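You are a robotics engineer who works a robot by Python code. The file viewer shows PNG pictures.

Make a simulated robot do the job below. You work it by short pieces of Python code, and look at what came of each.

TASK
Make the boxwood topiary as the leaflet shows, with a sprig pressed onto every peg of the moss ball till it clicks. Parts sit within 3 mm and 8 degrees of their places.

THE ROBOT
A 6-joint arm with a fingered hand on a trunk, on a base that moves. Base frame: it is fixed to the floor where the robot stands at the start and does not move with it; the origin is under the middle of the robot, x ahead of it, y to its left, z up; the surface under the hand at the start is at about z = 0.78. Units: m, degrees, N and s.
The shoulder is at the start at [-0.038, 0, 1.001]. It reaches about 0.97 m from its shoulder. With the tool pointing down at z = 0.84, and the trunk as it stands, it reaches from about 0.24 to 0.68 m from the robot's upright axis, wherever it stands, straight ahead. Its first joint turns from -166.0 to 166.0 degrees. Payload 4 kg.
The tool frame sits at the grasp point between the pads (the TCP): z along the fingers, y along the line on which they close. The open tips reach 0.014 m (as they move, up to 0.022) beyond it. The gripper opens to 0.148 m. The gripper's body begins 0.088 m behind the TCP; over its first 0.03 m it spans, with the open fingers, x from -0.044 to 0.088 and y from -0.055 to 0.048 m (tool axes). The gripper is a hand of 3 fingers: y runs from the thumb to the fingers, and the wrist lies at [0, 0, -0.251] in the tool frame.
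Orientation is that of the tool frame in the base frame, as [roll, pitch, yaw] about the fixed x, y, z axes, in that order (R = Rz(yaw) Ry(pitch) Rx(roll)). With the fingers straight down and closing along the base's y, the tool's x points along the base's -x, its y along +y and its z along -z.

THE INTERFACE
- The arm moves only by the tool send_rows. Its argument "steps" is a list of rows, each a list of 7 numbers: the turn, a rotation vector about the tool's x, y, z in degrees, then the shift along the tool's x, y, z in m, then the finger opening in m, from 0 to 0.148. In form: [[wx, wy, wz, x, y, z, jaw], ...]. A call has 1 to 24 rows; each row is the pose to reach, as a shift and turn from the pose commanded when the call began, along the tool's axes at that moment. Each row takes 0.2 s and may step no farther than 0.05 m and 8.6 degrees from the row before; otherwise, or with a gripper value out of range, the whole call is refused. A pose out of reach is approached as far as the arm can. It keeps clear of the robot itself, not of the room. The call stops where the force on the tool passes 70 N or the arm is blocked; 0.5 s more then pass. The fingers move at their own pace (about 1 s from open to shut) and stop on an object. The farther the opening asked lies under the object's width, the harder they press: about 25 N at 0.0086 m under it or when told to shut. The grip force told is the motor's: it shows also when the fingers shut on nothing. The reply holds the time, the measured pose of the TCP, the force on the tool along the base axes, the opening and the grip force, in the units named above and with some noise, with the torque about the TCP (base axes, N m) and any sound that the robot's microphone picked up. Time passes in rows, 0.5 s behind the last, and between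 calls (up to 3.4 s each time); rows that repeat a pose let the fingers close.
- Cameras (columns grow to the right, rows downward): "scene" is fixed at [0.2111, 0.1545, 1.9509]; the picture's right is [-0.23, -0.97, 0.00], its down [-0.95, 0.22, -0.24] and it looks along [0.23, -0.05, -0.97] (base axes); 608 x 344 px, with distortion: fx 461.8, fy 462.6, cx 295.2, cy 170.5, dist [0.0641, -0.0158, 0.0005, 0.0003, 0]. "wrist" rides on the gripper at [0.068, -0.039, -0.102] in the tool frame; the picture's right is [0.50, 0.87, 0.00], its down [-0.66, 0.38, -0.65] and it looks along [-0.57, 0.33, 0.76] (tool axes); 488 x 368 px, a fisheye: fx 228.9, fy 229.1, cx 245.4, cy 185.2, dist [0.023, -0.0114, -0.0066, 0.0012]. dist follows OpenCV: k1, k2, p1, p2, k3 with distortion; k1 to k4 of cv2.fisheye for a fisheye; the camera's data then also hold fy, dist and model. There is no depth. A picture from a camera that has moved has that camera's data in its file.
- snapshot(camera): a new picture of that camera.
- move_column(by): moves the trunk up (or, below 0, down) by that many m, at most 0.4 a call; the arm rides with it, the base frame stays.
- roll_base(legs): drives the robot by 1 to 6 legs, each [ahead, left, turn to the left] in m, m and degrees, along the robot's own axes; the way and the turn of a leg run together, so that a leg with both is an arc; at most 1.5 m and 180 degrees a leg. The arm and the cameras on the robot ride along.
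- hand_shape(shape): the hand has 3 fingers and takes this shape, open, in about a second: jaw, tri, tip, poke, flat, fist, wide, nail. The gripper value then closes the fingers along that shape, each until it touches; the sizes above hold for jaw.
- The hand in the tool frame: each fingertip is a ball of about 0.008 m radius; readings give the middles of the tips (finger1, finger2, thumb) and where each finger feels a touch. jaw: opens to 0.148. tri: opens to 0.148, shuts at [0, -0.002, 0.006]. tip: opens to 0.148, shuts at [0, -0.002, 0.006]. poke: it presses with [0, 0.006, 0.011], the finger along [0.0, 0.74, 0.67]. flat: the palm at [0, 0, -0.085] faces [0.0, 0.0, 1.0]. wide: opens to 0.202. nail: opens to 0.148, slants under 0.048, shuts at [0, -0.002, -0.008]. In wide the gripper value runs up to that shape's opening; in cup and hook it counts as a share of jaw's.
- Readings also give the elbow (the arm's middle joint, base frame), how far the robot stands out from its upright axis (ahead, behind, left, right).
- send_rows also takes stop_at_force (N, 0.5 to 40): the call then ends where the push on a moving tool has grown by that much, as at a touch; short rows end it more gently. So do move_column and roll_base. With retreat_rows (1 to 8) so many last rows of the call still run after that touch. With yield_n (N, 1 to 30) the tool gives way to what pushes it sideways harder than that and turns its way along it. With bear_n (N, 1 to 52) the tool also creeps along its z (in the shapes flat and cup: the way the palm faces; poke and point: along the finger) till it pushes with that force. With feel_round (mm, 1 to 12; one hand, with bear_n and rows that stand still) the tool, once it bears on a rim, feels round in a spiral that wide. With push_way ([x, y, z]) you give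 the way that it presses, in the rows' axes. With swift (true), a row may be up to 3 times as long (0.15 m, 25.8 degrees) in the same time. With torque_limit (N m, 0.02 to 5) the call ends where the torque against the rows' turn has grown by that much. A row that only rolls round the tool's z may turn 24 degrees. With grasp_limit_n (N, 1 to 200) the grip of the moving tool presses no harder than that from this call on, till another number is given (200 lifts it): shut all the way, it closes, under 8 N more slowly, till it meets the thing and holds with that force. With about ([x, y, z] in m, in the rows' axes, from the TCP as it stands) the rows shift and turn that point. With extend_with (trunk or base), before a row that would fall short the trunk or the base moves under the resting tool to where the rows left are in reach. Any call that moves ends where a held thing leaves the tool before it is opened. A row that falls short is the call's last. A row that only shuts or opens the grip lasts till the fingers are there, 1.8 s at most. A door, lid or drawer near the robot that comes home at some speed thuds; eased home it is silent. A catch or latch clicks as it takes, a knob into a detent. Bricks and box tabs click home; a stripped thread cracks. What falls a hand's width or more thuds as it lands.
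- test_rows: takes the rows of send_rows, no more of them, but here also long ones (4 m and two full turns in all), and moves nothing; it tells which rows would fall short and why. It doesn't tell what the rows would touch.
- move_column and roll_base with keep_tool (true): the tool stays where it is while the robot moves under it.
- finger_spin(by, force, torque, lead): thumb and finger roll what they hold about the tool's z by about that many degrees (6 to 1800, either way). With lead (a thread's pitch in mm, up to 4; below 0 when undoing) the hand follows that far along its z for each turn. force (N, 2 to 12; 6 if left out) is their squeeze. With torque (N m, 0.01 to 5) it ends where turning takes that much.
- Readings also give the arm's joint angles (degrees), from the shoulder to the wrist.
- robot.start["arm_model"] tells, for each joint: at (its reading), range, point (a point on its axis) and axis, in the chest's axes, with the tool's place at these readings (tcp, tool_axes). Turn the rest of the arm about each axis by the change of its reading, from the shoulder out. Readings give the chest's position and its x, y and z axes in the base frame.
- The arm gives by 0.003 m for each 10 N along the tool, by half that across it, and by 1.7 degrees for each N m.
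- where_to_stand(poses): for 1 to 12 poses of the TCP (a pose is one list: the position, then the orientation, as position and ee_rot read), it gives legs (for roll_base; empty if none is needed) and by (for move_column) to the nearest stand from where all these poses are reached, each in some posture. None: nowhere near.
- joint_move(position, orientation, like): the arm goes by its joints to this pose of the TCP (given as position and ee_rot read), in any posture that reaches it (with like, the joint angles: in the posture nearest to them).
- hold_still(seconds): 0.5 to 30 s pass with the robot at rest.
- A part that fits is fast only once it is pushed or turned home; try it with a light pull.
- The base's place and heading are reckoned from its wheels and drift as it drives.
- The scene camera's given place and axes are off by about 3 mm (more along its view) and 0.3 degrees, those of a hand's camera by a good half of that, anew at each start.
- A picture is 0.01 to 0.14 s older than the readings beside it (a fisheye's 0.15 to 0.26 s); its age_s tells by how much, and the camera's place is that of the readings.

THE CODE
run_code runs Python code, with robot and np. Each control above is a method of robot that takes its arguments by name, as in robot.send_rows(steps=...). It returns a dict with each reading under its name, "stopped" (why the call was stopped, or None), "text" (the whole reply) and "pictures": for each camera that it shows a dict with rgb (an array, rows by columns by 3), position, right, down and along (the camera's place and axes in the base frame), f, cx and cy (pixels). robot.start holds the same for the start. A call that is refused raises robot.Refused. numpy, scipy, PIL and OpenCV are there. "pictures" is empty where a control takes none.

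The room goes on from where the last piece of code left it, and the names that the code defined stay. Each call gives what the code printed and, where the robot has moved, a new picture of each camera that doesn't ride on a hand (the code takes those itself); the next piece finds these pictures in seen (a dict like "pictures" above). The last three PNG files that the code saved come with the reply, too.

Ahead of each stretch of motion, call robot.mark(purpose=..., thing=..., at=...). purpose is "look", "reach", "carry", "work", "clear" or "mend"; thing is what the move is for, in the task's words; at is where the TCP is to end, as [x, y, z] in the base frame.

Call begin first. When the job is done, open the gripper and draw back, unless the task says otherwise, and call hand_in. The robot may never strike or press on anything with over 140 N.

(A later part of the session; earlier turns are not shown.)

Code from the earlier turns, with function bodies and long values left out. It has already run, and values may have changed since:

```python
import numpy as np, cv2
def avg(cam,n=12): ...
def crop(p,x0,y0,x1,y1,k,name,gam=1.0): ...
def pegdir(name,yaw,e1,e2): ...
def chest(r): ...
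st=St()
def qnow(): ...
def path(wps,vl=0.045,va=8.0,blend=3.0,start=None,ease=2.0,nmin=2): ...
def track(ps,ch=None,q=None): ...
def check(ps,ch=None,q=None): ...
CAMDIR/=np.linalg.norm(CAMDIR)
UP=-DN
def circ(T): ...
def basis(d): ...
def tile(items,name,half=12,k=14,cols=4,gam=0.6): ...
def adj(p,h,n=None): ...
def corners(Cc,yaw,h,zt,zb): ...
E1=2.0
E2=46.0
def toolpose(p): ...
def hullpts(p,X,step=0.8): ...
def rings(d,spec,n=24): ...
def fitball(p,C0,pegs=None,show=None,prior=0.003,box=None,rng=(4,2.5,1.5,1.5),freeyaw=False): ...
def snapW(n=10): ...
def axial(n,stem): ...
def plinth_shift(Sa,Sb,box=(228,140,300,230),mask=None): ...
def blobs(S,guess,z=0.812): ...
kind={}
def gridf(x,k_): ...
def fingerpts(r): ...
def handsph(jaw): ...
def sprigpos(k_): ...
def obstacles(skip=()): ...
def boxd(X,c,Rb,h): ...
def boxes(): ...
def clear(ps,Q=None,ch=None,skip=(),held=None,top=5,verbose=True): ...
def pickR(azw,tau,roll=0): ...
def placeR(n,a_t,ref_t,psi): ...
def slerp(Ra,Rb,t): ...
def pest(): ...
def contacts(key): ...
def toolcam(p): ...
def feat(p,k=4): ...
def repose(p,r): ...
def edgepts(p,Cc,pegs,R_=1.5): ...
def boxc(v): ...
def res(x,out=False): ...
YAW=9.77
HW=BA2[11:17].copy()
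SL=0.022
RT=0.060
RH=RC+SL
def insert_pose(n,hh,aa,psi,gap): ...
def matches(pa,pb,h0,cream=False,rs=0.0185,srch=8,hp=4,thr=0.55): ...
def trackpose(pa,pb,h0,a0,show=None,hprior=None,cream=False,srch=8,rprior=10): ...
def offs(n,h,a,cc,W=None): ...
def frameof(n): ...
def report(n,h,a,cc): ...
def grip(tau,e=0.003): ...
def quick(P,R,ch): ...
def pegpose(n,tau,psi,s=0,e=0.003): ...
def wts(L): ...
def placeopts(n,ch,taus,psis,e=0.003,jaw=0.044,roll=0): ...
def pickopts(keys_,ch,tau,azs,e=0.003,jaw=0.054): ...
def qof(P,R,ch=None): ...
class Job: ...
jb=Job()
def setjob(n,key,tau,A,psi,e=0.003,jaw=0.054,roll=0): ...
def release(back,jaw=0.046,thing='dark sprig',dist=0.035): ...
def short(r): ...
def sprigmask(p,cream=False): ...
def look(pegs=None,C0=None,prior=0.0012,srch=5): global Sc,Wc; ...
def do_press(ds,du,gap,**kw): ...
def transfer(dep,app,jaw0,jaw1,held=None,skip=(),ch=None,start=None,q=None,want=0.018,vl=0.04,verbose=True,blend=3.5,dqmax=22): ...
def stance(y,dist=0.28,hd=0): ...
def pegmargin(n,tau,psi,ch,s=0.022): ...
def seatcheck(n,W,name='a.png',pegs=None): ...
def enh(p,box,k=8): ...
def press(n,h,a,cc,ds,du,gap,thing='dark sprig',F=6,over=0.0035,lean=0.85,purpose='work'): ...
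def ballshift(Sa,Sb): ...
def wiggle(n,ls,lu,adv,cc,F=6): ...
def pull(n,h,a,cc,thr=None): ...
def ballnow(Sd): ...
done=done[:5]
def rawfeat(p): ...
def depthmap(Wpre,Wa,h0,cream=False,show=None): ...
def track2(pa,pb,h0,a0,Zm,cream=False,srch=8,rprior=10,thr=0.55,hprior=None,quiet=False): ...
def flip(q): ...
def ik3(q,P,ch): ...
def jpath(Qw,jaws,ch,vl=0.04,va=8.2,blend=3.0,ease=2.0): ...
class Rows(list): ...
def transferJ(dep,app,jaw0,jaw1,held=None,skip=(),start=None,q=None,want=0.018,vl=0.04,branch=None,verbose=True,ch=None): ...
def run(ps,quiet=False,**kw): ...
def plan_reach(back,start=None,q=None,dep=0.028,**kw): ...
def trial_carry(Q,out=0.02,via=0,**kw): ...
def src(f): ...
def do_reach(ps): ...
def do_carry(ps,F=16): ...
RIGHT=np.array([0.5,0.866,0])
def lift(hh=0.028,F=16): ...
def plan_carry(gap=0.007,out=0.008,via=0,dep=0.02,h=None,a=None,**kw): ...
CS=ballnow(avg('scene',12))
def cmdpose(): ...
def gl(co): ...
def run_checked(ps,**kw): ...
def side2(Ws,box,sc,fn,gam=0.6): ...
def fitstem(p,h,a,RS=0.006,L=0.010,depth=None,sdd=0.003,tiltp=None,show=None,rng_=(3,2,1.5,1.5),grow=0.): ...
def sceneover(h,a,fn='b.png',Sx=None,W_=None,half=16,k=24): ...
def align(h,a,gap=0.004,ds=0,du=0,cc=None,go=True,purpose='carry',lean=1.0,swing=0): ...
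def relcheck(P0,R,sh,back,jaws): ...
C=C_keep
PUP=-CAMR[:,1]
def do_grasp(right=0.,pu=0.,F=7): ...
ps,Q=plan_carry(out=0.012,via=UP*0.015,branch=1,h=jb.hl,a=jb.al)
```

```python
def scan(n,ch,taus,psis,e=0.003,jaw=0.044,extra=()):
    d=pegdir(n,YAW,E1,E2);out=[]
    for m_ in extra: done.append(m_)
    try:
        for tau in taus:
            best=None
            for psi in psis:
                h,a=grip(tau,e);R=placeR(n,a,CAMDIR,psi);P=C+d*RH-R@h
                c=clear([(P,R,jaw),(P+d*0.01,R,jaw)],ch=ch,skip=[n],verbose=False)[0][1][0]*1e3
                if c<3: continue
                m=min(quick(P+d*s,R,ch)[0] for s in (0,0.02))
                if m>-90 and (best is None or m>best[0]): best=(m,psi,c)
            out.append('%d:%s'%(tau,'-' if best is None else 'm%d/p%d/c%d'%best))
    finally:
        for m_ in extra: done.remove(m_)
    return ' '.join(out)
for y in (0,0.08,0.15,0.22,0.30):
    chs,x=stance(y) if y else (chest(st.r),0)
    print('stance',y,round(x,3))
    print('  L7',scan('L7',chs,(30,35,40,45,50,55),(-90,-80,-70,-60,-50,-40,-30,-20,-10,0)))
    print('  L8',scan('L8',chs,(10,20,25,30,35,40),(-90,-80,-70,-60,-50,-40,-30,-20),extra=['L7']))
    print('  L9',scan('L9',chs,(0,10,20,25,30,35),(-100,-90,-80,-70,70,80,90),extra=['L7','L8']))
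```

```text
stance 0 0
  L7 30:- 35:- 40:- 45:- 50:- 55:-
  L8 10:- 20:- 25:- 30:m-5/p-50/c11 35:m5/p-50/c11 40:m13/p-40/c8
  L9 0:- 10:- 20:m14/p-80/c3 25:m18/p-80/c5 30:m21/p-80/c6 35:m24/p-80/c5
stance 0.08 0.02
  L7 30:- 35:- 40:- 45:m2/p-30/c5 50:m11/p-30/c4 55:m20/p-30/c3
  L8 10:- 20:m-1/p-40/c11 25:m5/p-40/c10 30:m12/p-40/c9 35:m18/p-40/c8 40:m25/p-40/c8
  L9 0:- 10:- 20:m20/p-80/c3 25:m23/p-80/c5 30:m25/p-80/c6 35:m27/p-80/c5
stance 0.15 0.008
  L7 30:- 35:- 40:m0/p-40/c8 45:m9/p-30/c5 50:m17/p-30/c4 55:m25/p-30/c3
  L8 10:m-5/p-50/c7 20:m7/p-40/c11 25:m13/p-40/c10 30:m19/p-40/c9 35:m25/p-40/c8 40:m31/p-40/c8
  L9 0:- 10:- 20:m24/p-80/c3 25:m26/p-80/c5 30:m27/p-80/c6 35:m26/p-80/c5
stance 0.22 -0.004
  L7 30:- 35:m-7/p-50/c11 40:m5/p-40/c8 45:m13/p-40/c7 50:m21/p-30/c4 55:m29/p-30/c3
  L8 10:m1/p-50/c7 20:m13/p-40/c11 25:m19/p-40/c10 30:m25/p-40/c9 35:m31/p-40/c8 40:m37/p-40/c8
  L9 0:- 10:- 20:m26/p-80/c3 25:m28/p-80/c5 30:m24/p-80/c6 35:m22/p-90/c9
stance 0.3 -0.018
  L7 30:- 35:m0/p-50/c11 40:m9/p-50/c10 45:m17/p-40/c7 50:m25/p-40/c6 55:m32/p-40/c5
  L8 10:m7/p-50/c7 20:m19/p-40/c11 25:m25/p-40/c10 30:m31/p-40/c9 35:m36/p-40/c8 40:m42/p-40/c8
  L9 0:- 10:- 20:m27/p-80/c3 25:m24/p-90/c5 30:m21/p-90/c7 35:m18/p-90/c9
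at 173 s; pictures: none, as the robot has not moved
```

```python
low=['L7','L8','L9']
for y in (0.0,0.15,0.2,0.25):
    chs,x=stance(y,0.285) if y else (chest(st.r),0)
    print('stance',y,round(x,3))
    for n in ['U0','U1','U2','U3','U4','U5','U6']:
        print('  ',n,scan(n,chs,(0,15,25,35),(-90,-60,-30,0,30,60,90),extra=low))
    azs=(70,100,130,160,190);print('   ',azs)
    pickopts([(2,3),(2,4),(1,4),(0,5)],chs,22,azs,jaw=0.053)
```

```text
stance 0.0 0
   U0 0:m-2/p60/c13 15:m7/p30/c13 25:m15/p30/c11 35:m24/p30/c10
   U1 0:m14/p-60/c15 15:m27/p-60/c14 25:m36/p-60/c12 35:m45/p-60/c10
   U2 0:m38/p90/c5 15:m49/p0/c12 25:m49/p0/c10 35:m47/p0/c7
   U3 0:m-2/p90/c11 15:m24/p30/c12 25:m39/p30/c11 35:m53/p30/c10
   U4 0:- 15:m15/p0/c10 25:m31/p0/c10 35:m46/p0/c7
   U5 0:m24/p-30/c8 15:m43/p-30/c13 25:m48/p-30/c11 35:m52/p0/c7
   U6 0:m28/p90/c7 15:m42/p90/c4 25:m43/p60/c12 35:m49/p30/c10
    (70, 100, 130, 160, 190)
(2, 3)   39/59/-4    57/39/2   61/21/-4  58/10/-17    61/20/3
(2, 4)   29/62/-4   50/40/10   59/22/-4  60/15/-17    58/25/3
(1, 4)   56/47/-3   61/29/10   52/13/-3     50/6/6   55/21/10
(0, 5)   60/39/-4   52/22/10    46/6/-4   45/9/-17    52/24/3
stance 0.15 0.003
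   U0 0:m-7/p0/c10 15:m3/p-30/c13 25:m11/p-30/c11 35:m19/p-30/c10
   U1 0:m23/p-60/c15 15:m37/p-90/c5 25:m44/p-60/c12 35:m43/p-30/c10
   U2 0:m27/p90/c5 15:m46/p30/c14 25:m51/p0/c10 35:m46/p0/c7
   U3 0:m-2/p30/c5 15:m21/p0/c10 25:m36/p0/c10 35:m50/p0/c7
   U4 0:m6/p0/c4 15:m28/p-30/c12 25:m42/p-30/c11 35:m52/p0/c7
   U5 0:m39/p-90/c5 15:m46/p0/c12 25:m43/p0/c10 35:m41/p30/c10
   U6 0:m10/p90/c7 15:m22/p60/c14 25:m31/p60/c12 35:m39/p60/c10
    (70, 100, 130, 160, 190)
(2, 3)   17/65/-4    43/40/2   55/24/-4  56/21/-17    49/34/3
(2, 4)  -99/65/-4   28/46/10   42/30/-4  43/29/-17    32/44/3
(1, 4)   35/53/-3   53/32/10   58/18/-3    57/21/6   51/36/10
(0, 5)   42/46/-4   56/27/10   58/16/-4  57/23/-17    49/41/3
stance 0.2 -0.006
   U0 0:m-3/p0/c10 15:m7/p-30/c13 25:m15/p-30/c11 35:m23/p-30/c10
   U1 0:m30/p-60/c15 15:m43/p-90/c5 25:m42/p-30/c11 35:m48/p-30/c10
   U2 0:m22/p90/c5 15:m41/p30/c14 25:m48/p30/c11 35:m50/p0/c7
   U3 0:m-13/p30/c5 15:m18/p0/c10 25:m34/p0/c10 35:m48/p0/c7
   U4 0:m7/p0/c4 15:m30/p-30/c12 25:m44/p-30/c11 35:m52/p0/c7
   U5 0:m43/p-90/c5 15:m44/p30/c12 25:m44/p30/c11 35:m42/p30/c10
   U6 0:m7/p90/c7 15:m20/p60/c14 25:m28/p60/c12 35:m37/p60/c10
    (70, 100, 130, 160, 190)
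(2, 3)  -99/65/-4    30/46/2   44/29/-4  45/28/-17    34/43/3
(2, 4)  -99/68/-4  -99/70/10   26/38/-4  26/39/-17   -99/66/3
(1, 4)   13/63/-3   40/38/10   50/24/-3    48/28/6   35/45/10
(0, 5)   24/55/-4   44/33/10   50/23/-4  46/31/-17    30/50/3
stance 0.25 -0.015
   U0 0:m0/p0/c10 15:m12/p-30/c13 25:m20/p-30/c11 35:m28/p-30/c10
   U1 0:m37/p-60/c15 15:m44/p-60/c14 25:m49/p-30/c11 35:m46/p-30/c10
   U2 0:m16/p90/c5 15:m36/p30/c14 25:m50/p30/c11 35:m54/p0/c7
   U3 0:- 15:m14/p0/c10 25:m31/p0/c10 35:m46/p0/c7
   U4 0:m8/p0/c4 15:m31/p-30/c12 25:m45/p-30/c11 35:m51/p0/c7
   U5 0:m46/p-60/c13 15:m47/p30/c12 25:m45/p30/c11 35:m42/p30/c10
   U6 0:m6/p90/c7 15:m18/p60/c14 25:m27/p60/c12 35:m36/p60/c10
    (70, 100, 130, 160, 190)
(2, 3)  -99/67/-4   -99/61/2   28/37/-4  28/37/-17   -99/62/3
(2, 4)  -99/69/-4  -99/54/10  -99/64/-4 -99/57/-17   -99/72/3
(1, 4)  -99/62/-3   21/47/10   34/33/-3    30/38/6  -99/62/10
(0, 5)  -99/59/-4   24/43/10   33/33/-4  25/42/-17   -99/65/3
at 173 s; pictures: none, as the robot has not moved
```

```python
chN,xN=stance(0.17,0.281);print(xN,chN[0],chest(st.r)[0])
placeopts('L7',chN,(44,46,48),(-50,-45,-40,-35,-30,-25),e=0.004)
back=-st.R[:,2]
print('release',[[(n,round(float(v[0])*1e3,1)) for n,v in clear([(pest()+back*t,st.R,0.046)],verbose=False,top=3)] for t in (0,0.004,0.015,0.035,0.055)])
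S_rel=(st.P+back*0.035,st.R,0.046);q_rel=track([S_rel])[0][-1];print(q_rel.round())
for A in (70,85,100,115,175,190):
    Rg=pickR(A,46);h=np.array([0,0,0.0095]);Pg=sprigpos((0,4))-Rg@h;q=qof(Pg,Rg);print(A,q.round(),flip(q).round(),end=' ');clear([(Pg,Rg,0.053),(Pg-Rg[:,2]*0.02,Rg,0.053)],np.array([q,q]),skip=[(0,4)],top=3)
h,a=grip(46,0.004);R=placeR('L7',a,CAMDIR,-38);print(quick(C+frameof('L7')[0]*(RH+0.017)-R@h,R,chN))
```

```text
0.003293675500798577 [-0.037   0.1699  1.1646] [-0.0397  0.0007  1.1641]
L7 tau 44    5/10     6/9     6/8     7/7     6/6     6/6
L7 tau 46    8/10     9/9    10/8    10/7    10/6    10/6
L7 tau 48   11/10    12/8    13/7    14/6    14/6    13/5
release [[('sL5', 0.9), ('sL4', 10.6), ('sL6', 10.9)], [('sL5', 1.8), ('sL4', 10.3), ('sL6', 14.8)], [('sL5', 6.4), ('sL4', 11.2), ('sL6', 25.6)], [('sL4', 19.8), ('sL5', 20.5), ('sL6', 45.4)], [('sL4', 33.9), ('sL5', 37.7), ('sL6', 65.3)]]
[  16.   72.   63.   63.  106. -110.]
70 [ 10.  62.  84. -57.  56.  84.] [ 10.  62.  84. 123. -56. -96.] clear mm: [('(1, 2)', -16.5, 'row0/s41'), ('(1, 4)', -9.1, 'row0/s5'), ('mat', 4.0, 'row0/s0')]
85 [ 10.  58.  96. -74.  47.  90.] [ 10.  58.  96. 106. -47. -90.] clear mm: [('mat', 4.0, 'row0/s0'), ('(1, 4)', 4.1, 'row0/s4'), ('(1, 2)', 7.9, 'row0/s41')]
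100 [ 12.  55. 106. -97.  42. 100.] [ 12.  55. 106.  83. -42. -80.] clear mm: [('mat', 4.0, 'row0/s0'), ('(0, 5)', 16.4, 'row0/s12'), ('(1, 4)', 17.3, 'row0/s3')]
115 [  15.   53.  114. -123.   40.  112.] [ 15.  53. 114.  57. -40. -68.] clear mm: [('mat', 4.0, 'row0/s0'), ('(0, 5)', 17.4, 'row0/s12'), ('(1, 4)', 27.6, 'row0/s0')]
175 [ 40.  53. 119. 140.  44. 127.] [ 40.  53. 119. -40. -44. -53.] clear mm: [('mat', 4.0, 'row0/s0'), ('(0, 5)', 11.4, 'row0/s24'), ('(1, 4)', 33.1, 'row0/s12')]
190 [ 45.  55. 112. 116.  44. 134.] [ 45.  55. 112. -64. -44. -46.] clear mm: [('(0, 5)', 2.9, 'row0/s25'), ('mat', 4.0, 'row0/s0'), ('(1, 4)', 32.2, 'row0/s12')]
(np.float64(12.419463479369483), array([-18.0784,  67.5194,  48.3367, -35.4093, 102.5805, -46.9102]))
at 173 s; pictures: none, as the robot has not moved
```

```python
def setjob(n,key,tau,A,psi,e=0.003,jaw=0.054,roll=0):
    jb.n,jb.key,jb.tau,jb.psi,jb.jaw=n,key,tau,psi,jaw;jb.Rg=pickR(A,tau,roll);jb.h=np.array([0,0,0.0055+e]);jb.Pg=sprigpos(key)-jb.Rg@jb.h;jb.a=jb.Rg.T@UP
    jb.thing={'D':'dark sprig','L':'light sprig','C':'cream sprig'}[kind[key]];jb.cream=kind[key]=='C'
    jb.ref=CAMDIR if tau<1 else -jb.a*[1,1,0]/np.linalg.norm(jb.a[:2])
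    R=placeR(n,jb.a,jb.ref,psi);q=qof(jb.Pg,jb.Rg);print('q pick',q.round(),'q place',quick(C+frameof(n)[0]*RH-R@jb.h,R,chest(st.r))[1].round(),end=' ')
    clear([(jb.Pg,jb.Rg,jaw),(jb.Pg-jb.Rg[:,2]*0.015,jb.Rg,jaw)],np.array([q,q]),skip=[key],top=3)
setjob('L7',(0,4),46,93,-38,e=0.004,jaw=0.053)
ps,Q=plan_reach(back,start=S_rel,q=q_rel,dep=0.015,branch=1);print(Q.round()[::3])
assert len(ps)<=34
release(back,jaw=0.046)
ps,Q=plan_reach(back,dep=0.015,branch=1)
do_reach(ps);print((jb.Wpre['Pall']-st.P)*1e3)
crop(avg('scene',8),215,110,335,230,7,'b.png',0.7)
```

```text
q pick [ 11.  56. 102. -86.  44.  95.] q place [-30.  87.   8. -32. 127. -48.] clear mm: [('mat', 4.0, 'row0/s0'), ('(1, 4)', 11.3, 'row0/s4'), ('(0, 5)', 16.6, 'row0/s12')]
bow (0, 0, 1, 1) mid clearance 25 rows [15, 30] margins [147.  46.  43.  81.   9.  64.] end [  8.  53. 104. -83.  45.  94.]
clear mm: [('(0, 4)', 19.0, 'row29/s12'), ('(1, 2)', 23.5, 'row29/s8'), ('mat', 23.5, 'row29/s0'), ('(1, 4)', 24.6, 'row29/s0')]
[[  17.   72.   61.   62.  106. -108.]
 [  17.   69.   60.   50.  102.  -91.]
 [  16.   64.   60.   38.   96.  -73.]
 [  14.   60.   62.   25.   91.  -55.]
 [  11.   57.   65.   11.   85.  -35.]
 [   9.   56.   67.    5.   82.  -27.]
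 [   6.   54.   72.  -10.   76.   -7.]
 [   3.   52.   80.  -27.   68.   18.]
 [   2.   51.   92.  -50.   59.   50.]
 [   6.   50.  104.  -76.   47.   86.]]
released None None [2.0, -0.3, 0.1] None
bow (0, 0, 1, 1) mid clearance 25 rows [15, 30] margins [147.  46.  43.  81.   9.  64.] end [  8.  53. 104. -83.  45.  94.]
clear mm: [('(0, 4)', 19.0, 'row29/s12'), ('(1, 2)', 23.5, 'row29/s8'), ('mat', 23.5, 'row29/s0'), ('(1, 4)', 24.6, 'row29/s0')]
  q [  9.  56.  67.   6.  82. -29.] err [-2.2  2.8 -1.7] 0.4 None None
  q [  8.  54. 104. -83.  44.  95.] err [-0.6  3.3 -2.7] 0.3 None None
t 181.3 stopped None heard None F [-0.5, -0.8, 0.0] err [-0.6  3.3 -2.7] q [  8.1  53.6 103.9 -83.1  44.5  94.6] w 0.0523
[[-0.936   3.0614 -2.0939]
 [-0.0905  1.8573 -1.2203]
 [-0.2271  3.6318 -3.2843]]
at 181 s; pictures: scene, c.png, b.png
```

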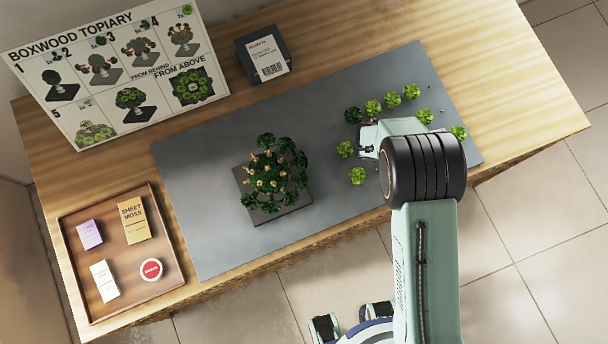

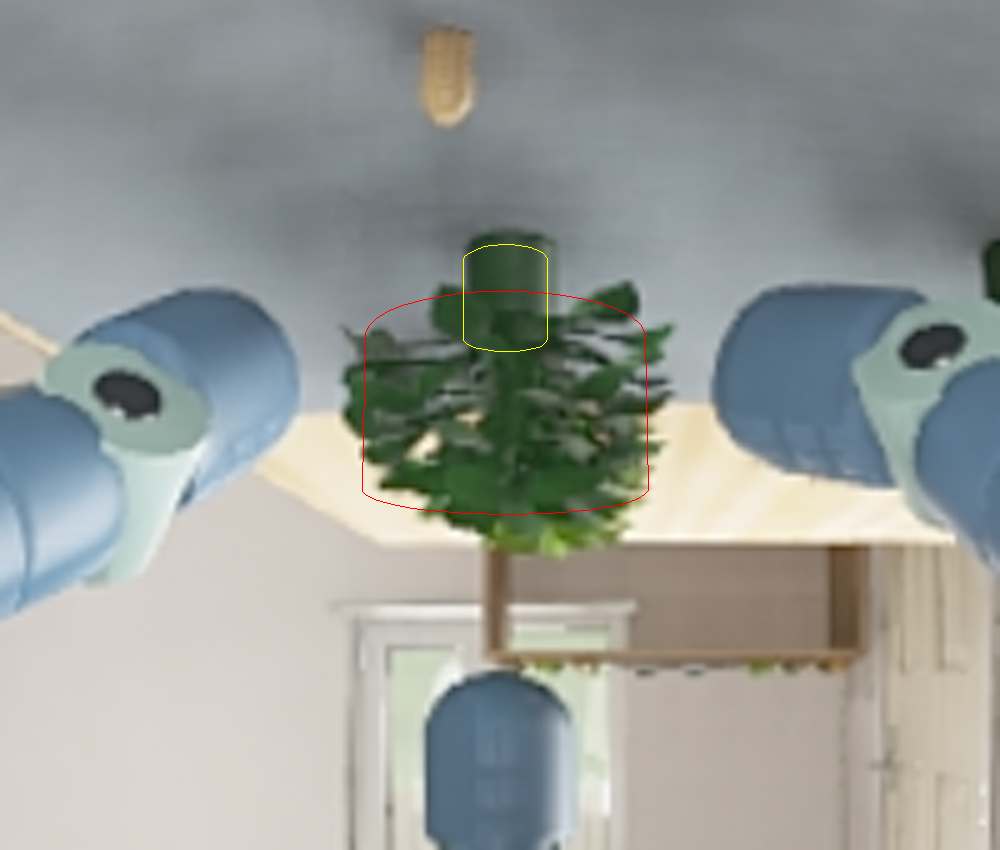

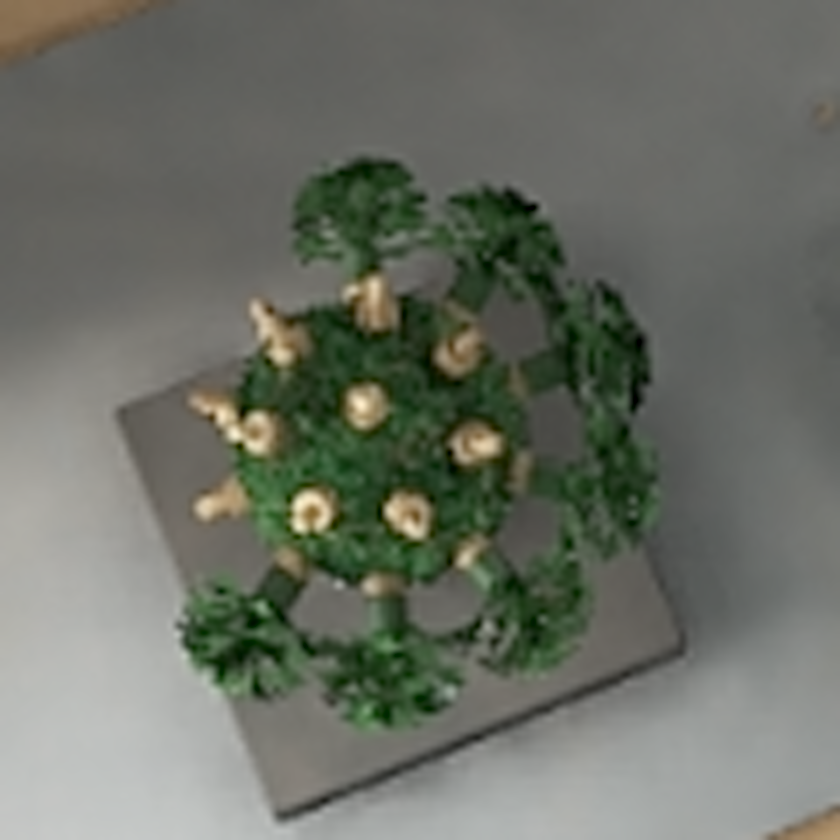

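```python
do_grasp(right=0.6,pu=1.0)
```

```text
t 182.7 stopped None heard None F [-0.2, -1.0, 0.9] err [-0.8  2.3 -1.8] q [ 10.7  56.4 101.5 -85.8  43.5  95. ] w 0.0523
off target [-0.4 -0.3  0.2] None
t 184.0 stopped None heard None F [0.4, 0.6, 0.9] err [-0.8  2.3 -1.8] q [ 10.7  56.4 101.5 -85.8  43.5  95. ] w 0.0375
tips [[0.0222, 0.013, 0.006], [-0.022, 0.0134, 0.0054], [-0.0007, -0.0262, 0.0063]] circ (array([-0.    , -0.0003,  0.0059]), np.float64(0.025904524020586236)) h0 [ 0.0006 -0.0001  0.0096] grip 6.8
track: n 312 inl 224 shift [-1.  -0.6 -0.4] rot [-0.6  0.2  0.9] axis change 1.1 h [-0.0004 -0.0007  0.0093] stem [ 0.0134 -0.0082  0.0246]
at 184 s; pictures: scene, b.png, a.png
```

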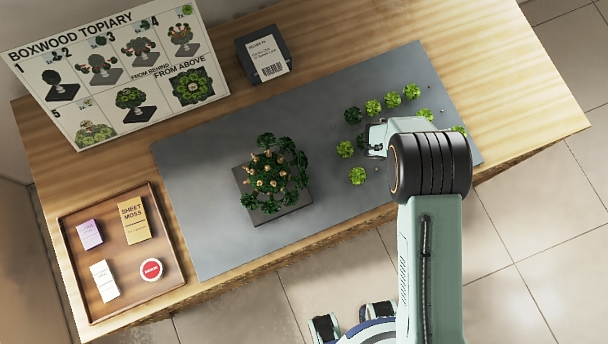

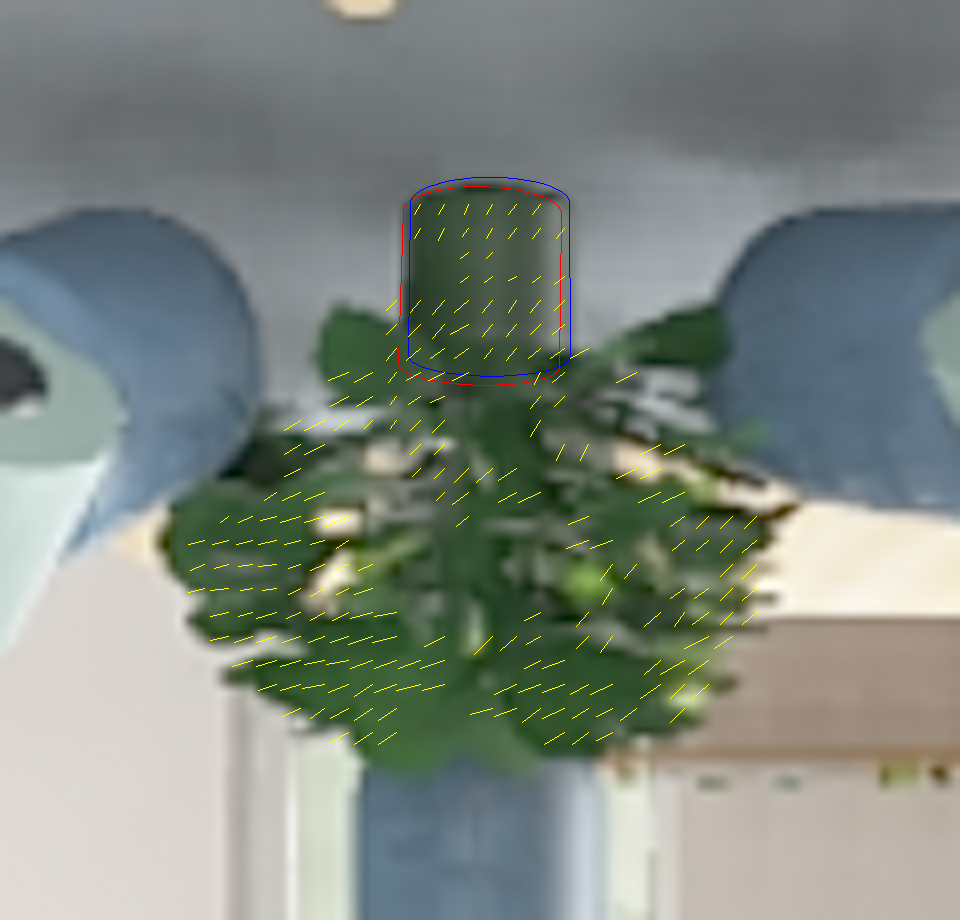

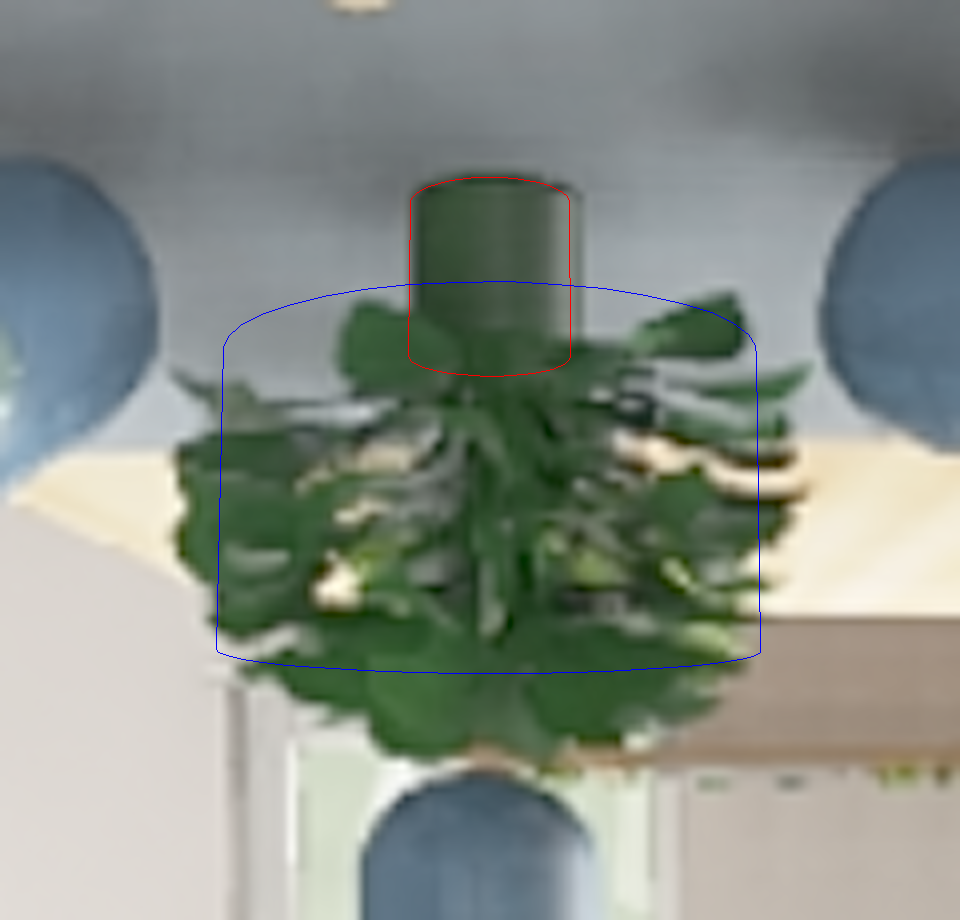

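```python
jb.h1=jb.h1+RIGHT*0.0004+PUP*0.0003
lift(F=11);print('grip',st.r['finger_force'])
jb.Wb=jb.Wl;jb.h1,jb.a1=jb.hl,jb.al
ch=chest(st.r);shift=np.array([0.003,0.1725,0]);chN=(ch[0]+shift,ch[1])
d,side,up=frameof('L7');R7=placeR('L7',jb.a1,jb.ref,jb.psi);P7=C+d*(RT+0.007+SL)-R7@jb.h1;print(P7,quick(P7,R7,chN))
for uz in (0.05,0.06,0.07,0.085):
  for ox in (-0.01,0,0.015):
    Pw=P7+UP*uz+d*ox;m,q=quick(Pw,R7,chN)
    L=clear([(Pw-shift*t,R7,0) for t in np.linspace(0,1,12)],ch=ch,held=(jb.h1,jb.a1),verbose=False,top=2)
    print(uz,ox,round(m),q.round(),[(n,round(float(v[0])*1e3)) for n,v in L])
```

```text
t 185.3 stopped None heard None F [-0.5, -0.2, -0.3] err [ 0.2  2.7 -1.9] q [ 10.8  52.6 103.2 -83.8  43.6  92.1] w 0.0363
tips (array([ 0.0002, -0.0004,  0.0059]), np.float64(0.02577129452039049))
track: n 311 inl 253 shift [0.1 0.  0.1] rot [-0.  -0.1 -0. ] axis change 0.1 h [ 0.0001 -0.0004  0.0095] stem [ 0.0139 -0.0079  0.0249]
grip 11.2
[0.5464 0.2068 0.9514] (np.float64(11.976593173057609), array([-18.2601,  67.9162,  48.4303, -36.7279, 103.0234, -46.6446]))
0.05 -0.01 11 [-18.  61.  55. -37. 104. -47.] [('U3', 2), ('U4', 7)]
0.05 0 9 [-18.  63.  50. -37. 106. -49.] [('U3', 8), ('sL6', 12)]
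0.05 0.015 6 [-19.  67.  42. -38. 109. -51.] [('sL6', 16), ('U3', 21)]
0.06 -0.01 11 [-18.  60.  55. -37. 104. -48.] [('U3', 9), ('U4', 14)]
0.06 0 9 [-18.  62.  50. -37. 106. -49.] [('U3', 16), ('U4', 20)]
0.06 0.015 5 [-19.  66.  42. -38. 110. -52.] [('sL6', 25), ('U3', 26)]
0.07 -0.01 10 [-18.  59.  55. -37. 105. -48.] [('U3', 18), ('U4', 21)]
0.07 0 8 [-18.  61.  50. -37. 107. -50.] [('U3', 23), ('U4', 27)]
0.07 0.015 4 [-19.  65.  42. -38. 111. -52.] [('U3', 32), ('sL6', 34)]
0.085 -0.01 9 [-18.  58.  55. -37. 106. -49.] [('U3', 32), ('U4', 34)]
0.085 0 7 [-18.  60.  50. -38. 108. -50.] [('U3', 36), ('U4', 39)]
0.085 0.015 3 [-19.  64.  42. -38. 112. -53.] [('U3', 43), ('U4', 48)]
at 185 s; pictures: scene, b.png
```

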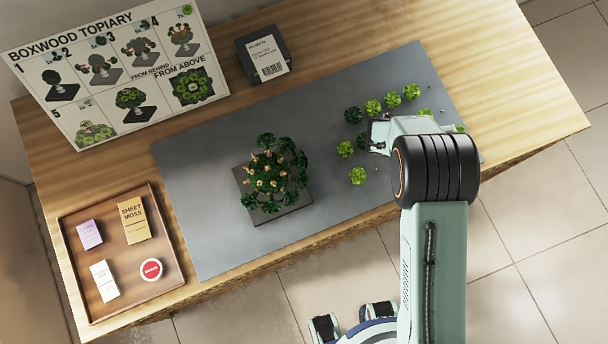

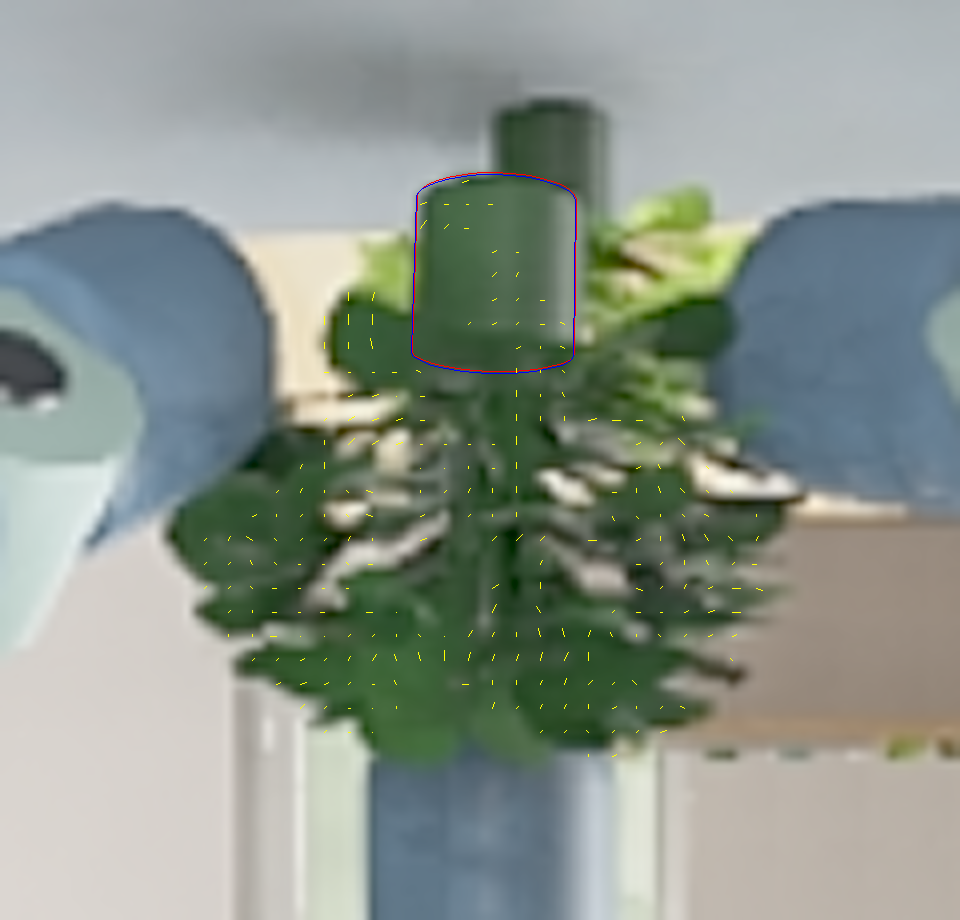

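```python
Pw=P7+UP*0.075-shift
ps,Q=transferJ([(st.P+UP*0.02,st.R)],[(Pw,R7)],0.,0.,held=(jb.h1,jb.a1),vl=0.035,branch=1);print(Q.round()[::3])
robot.mark(purpose='carry',thing=jb.thing,at=list(Pw));r=run_checked(ps);short(r);print('grip',r['finger_force'])
Wm=snapW(12);hm,am=trackpose(jb.Wb,Wm,jb.h1,jb.a1,'b.png')
Cm,_=fitball(adj(Wm,HW),C,prior=0.003,show='a.png');print(r['text'])
```

```text
bow (0, 0, 1, 1) mid clearance 36 rows [17] margins [146.  57.  43.  81.   8.  82.] end [-18.  61.  50. -38. 107. -50.]
clear mm: [('(0, 5)', 27.5, 'row0/s43'), ('(1, 4)', 28.4, 'row0/s3'), ('mat', 35.1, 'row0/s44'), ('U2', 36.2, 'row7/s52')]
[[ 11.  51. 104. -83.  44.  90.]
 [  3.  50. 102. -75.  54.  67.]
 [ -5.  51.  96. -66.  67.  40.]
 [-12.  53.  85. -57.  80.  10.]
 [-16.  57.  69. -47.  94. -21.]
 [-18.  61.  52. -38. 106. -48.]]
  q [-19.  61.  50. -37. 108. -50.] err [-0.9  2.  -1.5] 0.2 None None
t 189.3 stopped None heard None F [-0.6, -0.3, -0.8] err [-0.9  2.  -1.5] q [-18.6  61.1  50.  -37.3 107.5 -49.8] w 0.0373
grip 10.9
track: n 213 inl 97 shift [0.3 0.1 0.2] rot [ 1.4 -1.1 -0.5] axis change 1.6 h [ 0.0004 -0.0003  0.0097] stem [ 0.0139 -0.0083  0.0252]
ball [0.4644 0.1585 0.9442] d mm [0.6 0.2 1. ] sd [0.15 0.12 0.51] n 109 ['U1', 'U2', 'U3'] rms px 0.33 grow 0.18 dyaw -0.0
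t: 189.3
position: [0.5427, 0.036, 1.0255]
ee_rot: [-125.2, -8.2, 157.6]
ft_force: [-0.6, -0.3, -0.8]
torque: [0.01, -0.01, 0.0]
gripper_width: 0.0373
finger_force: 10.9
shape: jaw
fingertips: [[0.0222, 0.013, 0.006], [-0.022, 0.0135, 0.006], [0.0003, -0.0251, 0.0044]]
touch: [[0.0184, 0.0096, 0.0066], [-0.0174, 0.0103, 0.0058], [0.0003, -0.0204, 0.0079]]
joint angles: [-18.6, 61.1, 0.0, 50.0, -37.3, 107.5, -49.8]
elbow: [0.3275, 0.1125, 1.2847]
joints allow a turn about the tool's z of: [220.0, -120.0]
trunk travel left (down, up): [-0.309, 0.007]
robot x, y, heading: [0.0005, -0.0026, -0.2]
stands out: [0.704, 0.26, 0.359, 0.26]
chest position: [-0.0396, 0.0006, 1.1641]
chest axes: [[0.9966, 0.0, -0.0821], [0.0, 1.0, 0.0], [0.0821, 0.0, 0.9966]]
at 189 s; pictures: scene, b.png, a.png
```

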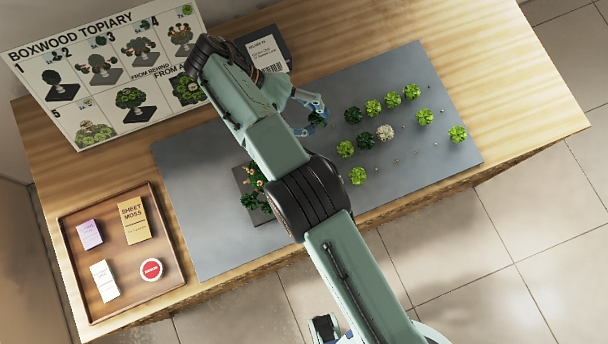

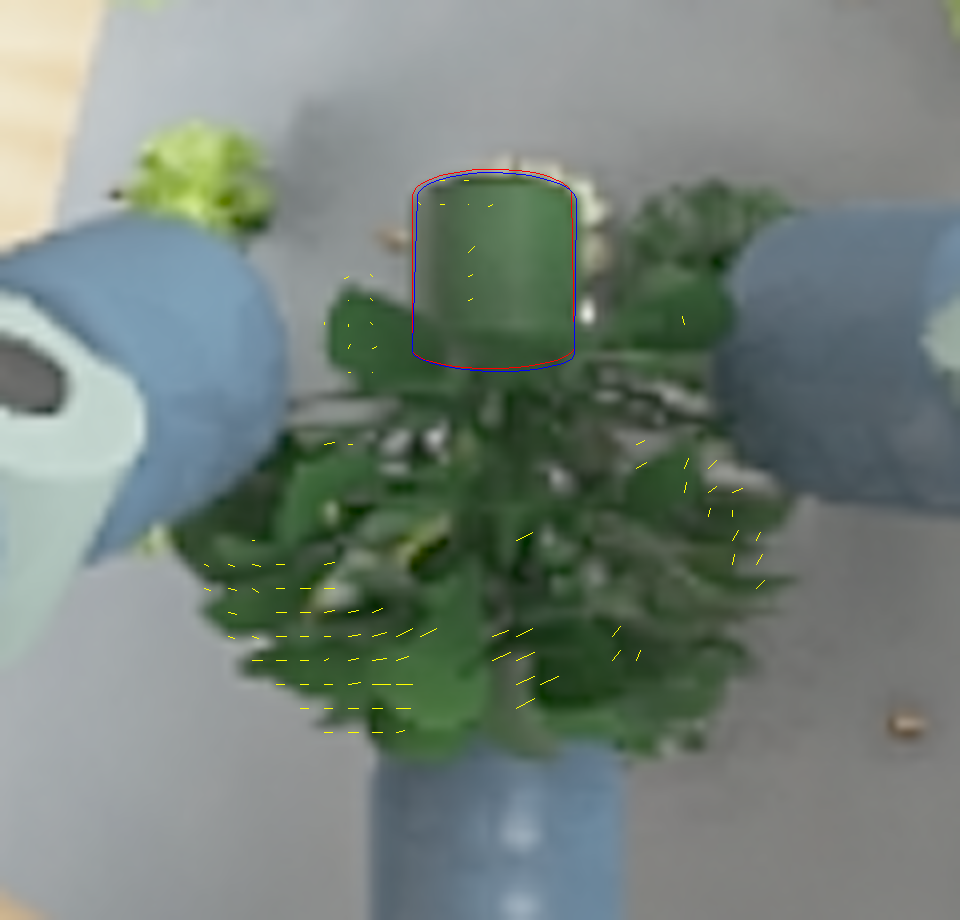

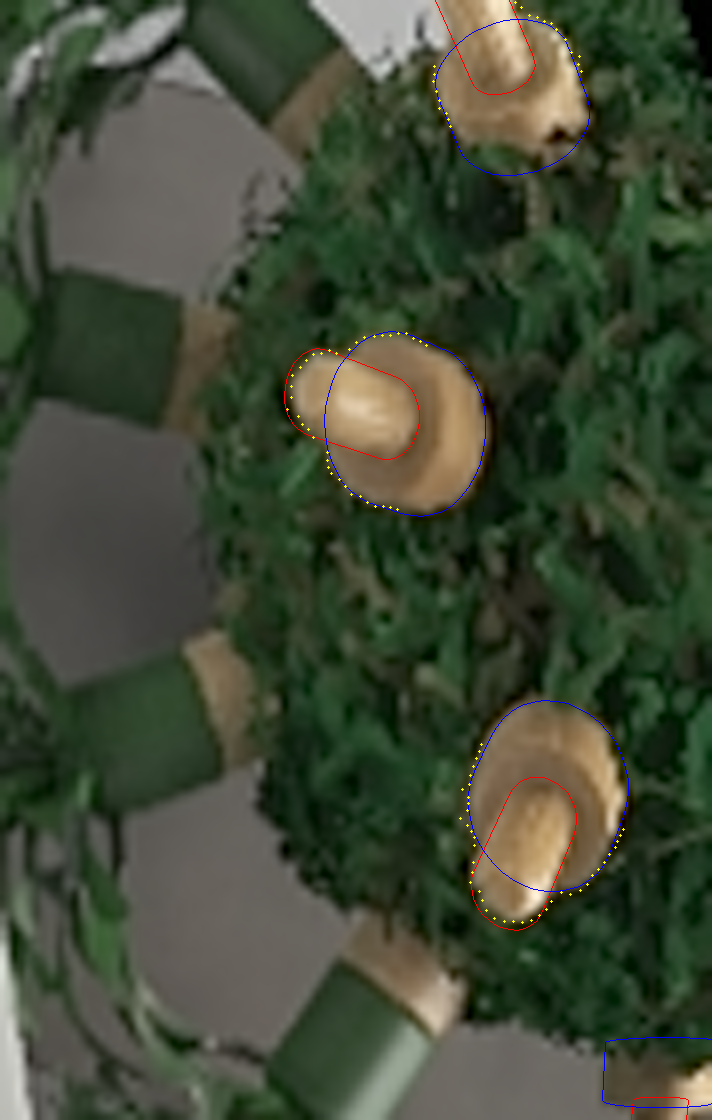

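```python
q7=quick(P7,R7,chN)[1];L=clear([(P7,R7,0),(P7+UP*0.075,R7,0)],np.array([q7,qnow()]),chN,skip=['L7'],verbose=False,top=60);print([(n,round(float(v[0])*1e3)) for n,v in L if n in('leaflet','printer','wall','tray')])
assert dict(L)['leaflet'][0]>0.03
robot.mark(purpose='carry',thing=jb.thing,at=list(P7+UP*0.075))
r=robot.roll_base(legs=[[0.0025,0.1725,0]]);st.r=r;print(r['text'])
Wm2=snapW(14);st.P,st.R=cmdpose();print(st.P,Wm2['Pall'])
Cm2,dy=fitball(adj(Wm2,HW),C,prior=0.006,show='a.png',rng=(8,5,3,2,1.5,1.5),freeyaw=True)
hm2,am2=trackpose(Wm,Wm2,jb.h1,jb.a1,'b.png')
```

```text
[('leaflet', 149), ('wall', 164), ('printer', 169), ('tray', 209)]
t: 191.6
position: [0.5455, 0.2095, 1.0267]
ee_rot: [-125.2, -8.2, 157.5]
ft_force: [-0.8, 0.2, -0.3]
torque: [-0.01, 0.02, -0.01]
gripper_width: 0.0373
finger_force: 10.9
shape: jaw
fingertips: [[0.0222, 0.013, 0.006], [-0.022, 0.0135, 0.006], [0.0003, -0.0251, 0.0044]]
touch: [[0.0177, 0.0101, 0.0071], [-0.0168, 0.0092, 0.006], [0.0, -0.02, 0.0069]]
joint angles: [-18.6, 61.2, 0.0, 49.8, -37.4, 107.6, -49.9]
elbow: [0.3299, 0.2852, 1.2832]
trunk travel left (down, up): [-0.309, 0.007]
robot x, y, heading: [0.0041, 0.1754, 0.1]
stands out: [0.704, 0.26, 0.358, 0.26]
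chest position: [-0.036, 0.1752, 1.1652]
chest axes: [[0.9966, -0.002, -0.0821], [0.0021, 1.0, 0.0005], [0.0821, -0.0006, 0.9966]]
[0.5464 0.21   1.0254] [[0.5455 0.2095 1.0267]
 [0.5479 0.2108 1.0258]
 [0.5464 0.21   1.0256]]
ball [0.4656 0.159  0.9451] d mm [1.8 0.7 1.9] sd [0.18 0.41 0.54] n 148 ['L7', 'L8', 'L9', 'T', 'U3', 'U4', 'U5', 'U6'] rms px 0.46 grow 0.25 dyaw 0.04
track: n 315 inl 238 shift [-0. -0. -0.] rot [0.  0.1 0.3] axis change 0.2 h [ 0.0001 -0.0004  0.0095] stem [ 0.0139 -0.0079  0.0249]
at 192 s; pictures: scene, a.png, b.png
```

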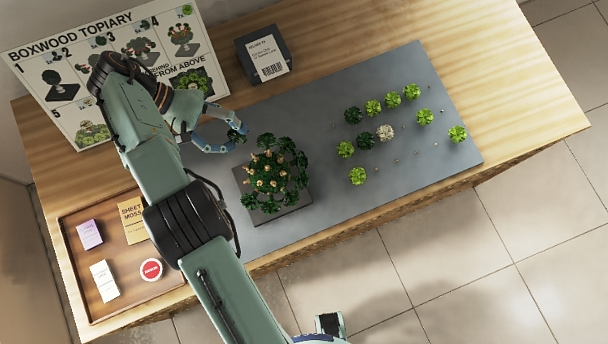

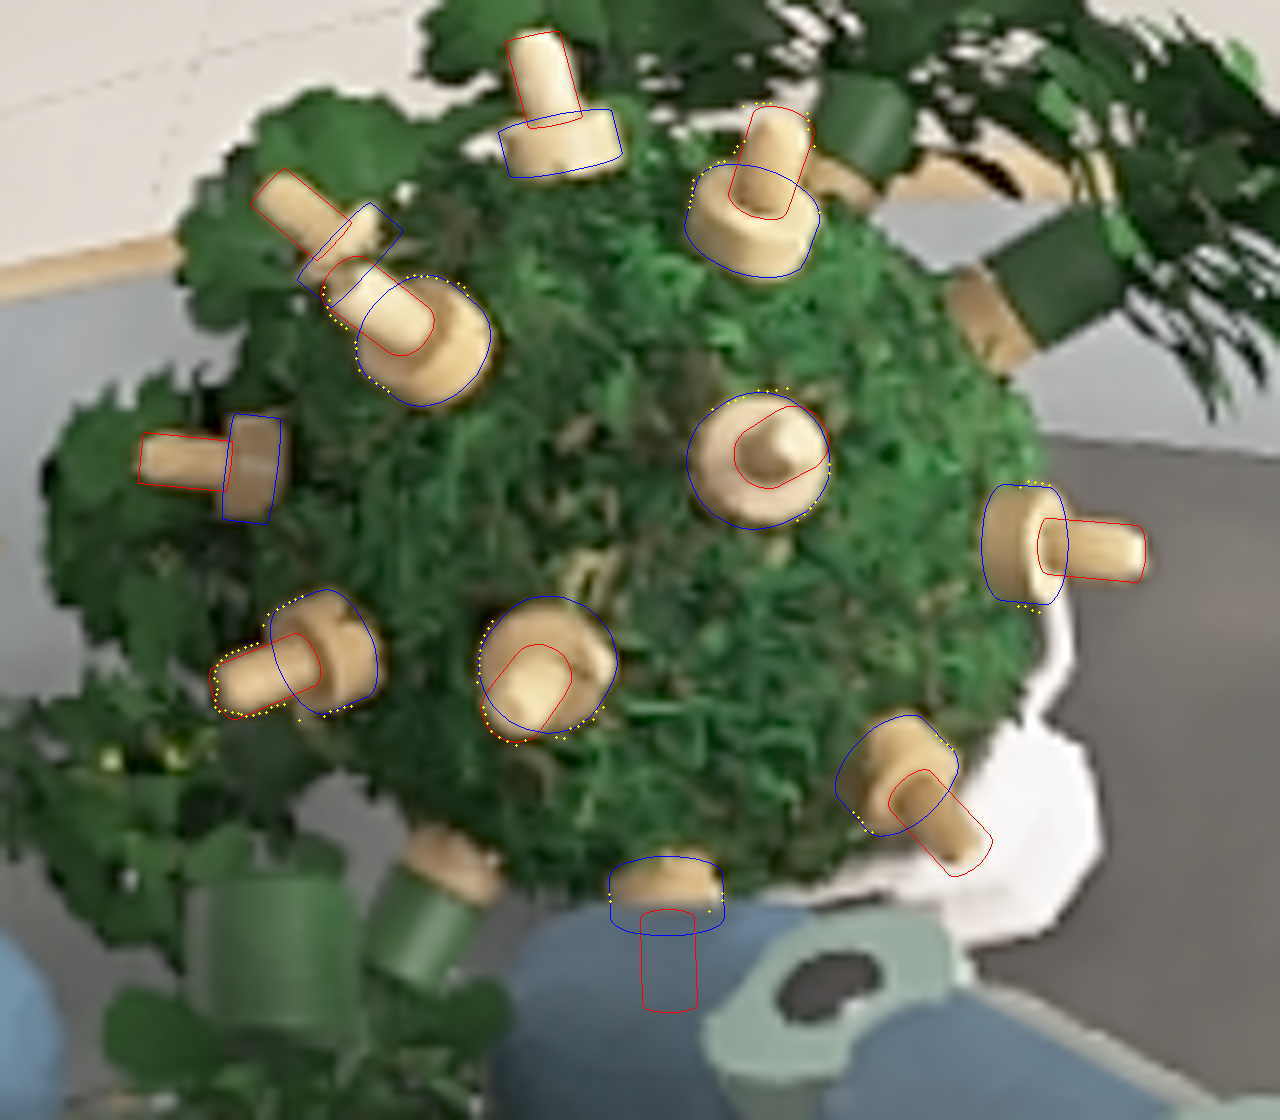

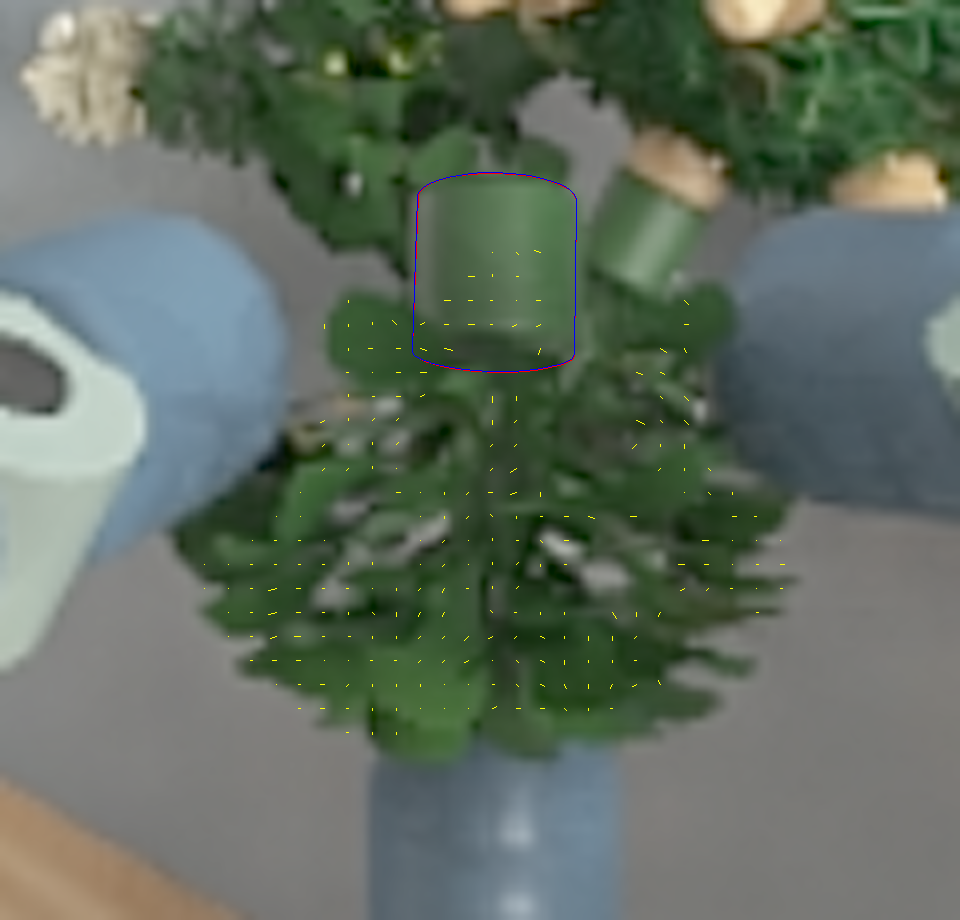

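```python
OFF=np.array([0.001,0.0004,0.0]);C=CS+OFF
jb.Wb=Wm2;jb.h1,jb.a1=(jb.h1+hm)/2,(jb.a1+am)/np.linalg.norm(jb.a1+am)
d,side,up=frameof('L7');R7=placeR('L7',jb.a1,jb.ref,jb.psi);P7=C+d*(RT+0.007+SL)-R7@jb.h1
ps=path([(P7+UP*0.02+d*0.005,R7,0),(P7,R7,0)],vl=0.025);Q=check(ps);clear(ps,Q,skip=['L7'],held=(jb.h1,jb.a1))
do_carry(ps,F=11)
look();print(st.r['finger_force'])
```

```text
rows 5 ik err 0.0 margins [145.  50.  45. 127.   8. 122.] max dq [0.2 2.5 1.2 0.5 1.4 1. ] end [-18.  68.  48. -36. 103. -47.]
clear mm: [('sL6', 12.9, 'row4/s43'), ('ball', 17.0, 'row4/s44'), ('urn', 22.0, 'row4/s44'), ('U4', 25.6, 'row1/s44'), ('L8', 26.4, 'row4/s0')]
  q [-18.  68.  48. -36. 103. -47.] err [-0.5  1.2 -0.8] 0.1 None None
t 192.9 stopped None heard None F [-0.8, 0.5, 0.1] err [-0.5  1.2 -0.8] q [-18.   67.9  48.1 -35.9 102.9 -46.8] w 0.0373
ball [0.4667 0.1596 0.9435] d mm [1.9 1.  0.3] sd [0.11 0.26 0.22] n 185 ['L7', 'L8', 'L9', 'T', 'U3', 'U4', 'U5'] rms px 0.47 grow 0.26 dyaw -0.0
tips (array([-0.    ,  0.0004,  0.0055]), np.float64(0.025555809412374095))
track: n 325 inl 264 shift [ 0.  -0.3  0.1] rot [ 0.4 -0.2 -0. ] axis change 0.3 h [ 0.0003 -0.0006  0.0097] stem [ 0.0139 -0.0085  0.0251]
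at grasp: gap 5.2 side 1.2 up -1.3 | lean side -0.0 up 0.1
tracked:  gap 5.0 side 1.0 up -1.1 | lean side 0.2 up -0.1
tracked vs model ball: gap 7.2 side 1.0 up -0.8 | lean side 0.2 up -0.1
picture right = side 0.79 up -0.62 ; toward camera = side 0.62 up 0.78
11.4
at 193 s; pictures: scene, a.png, b.png
```

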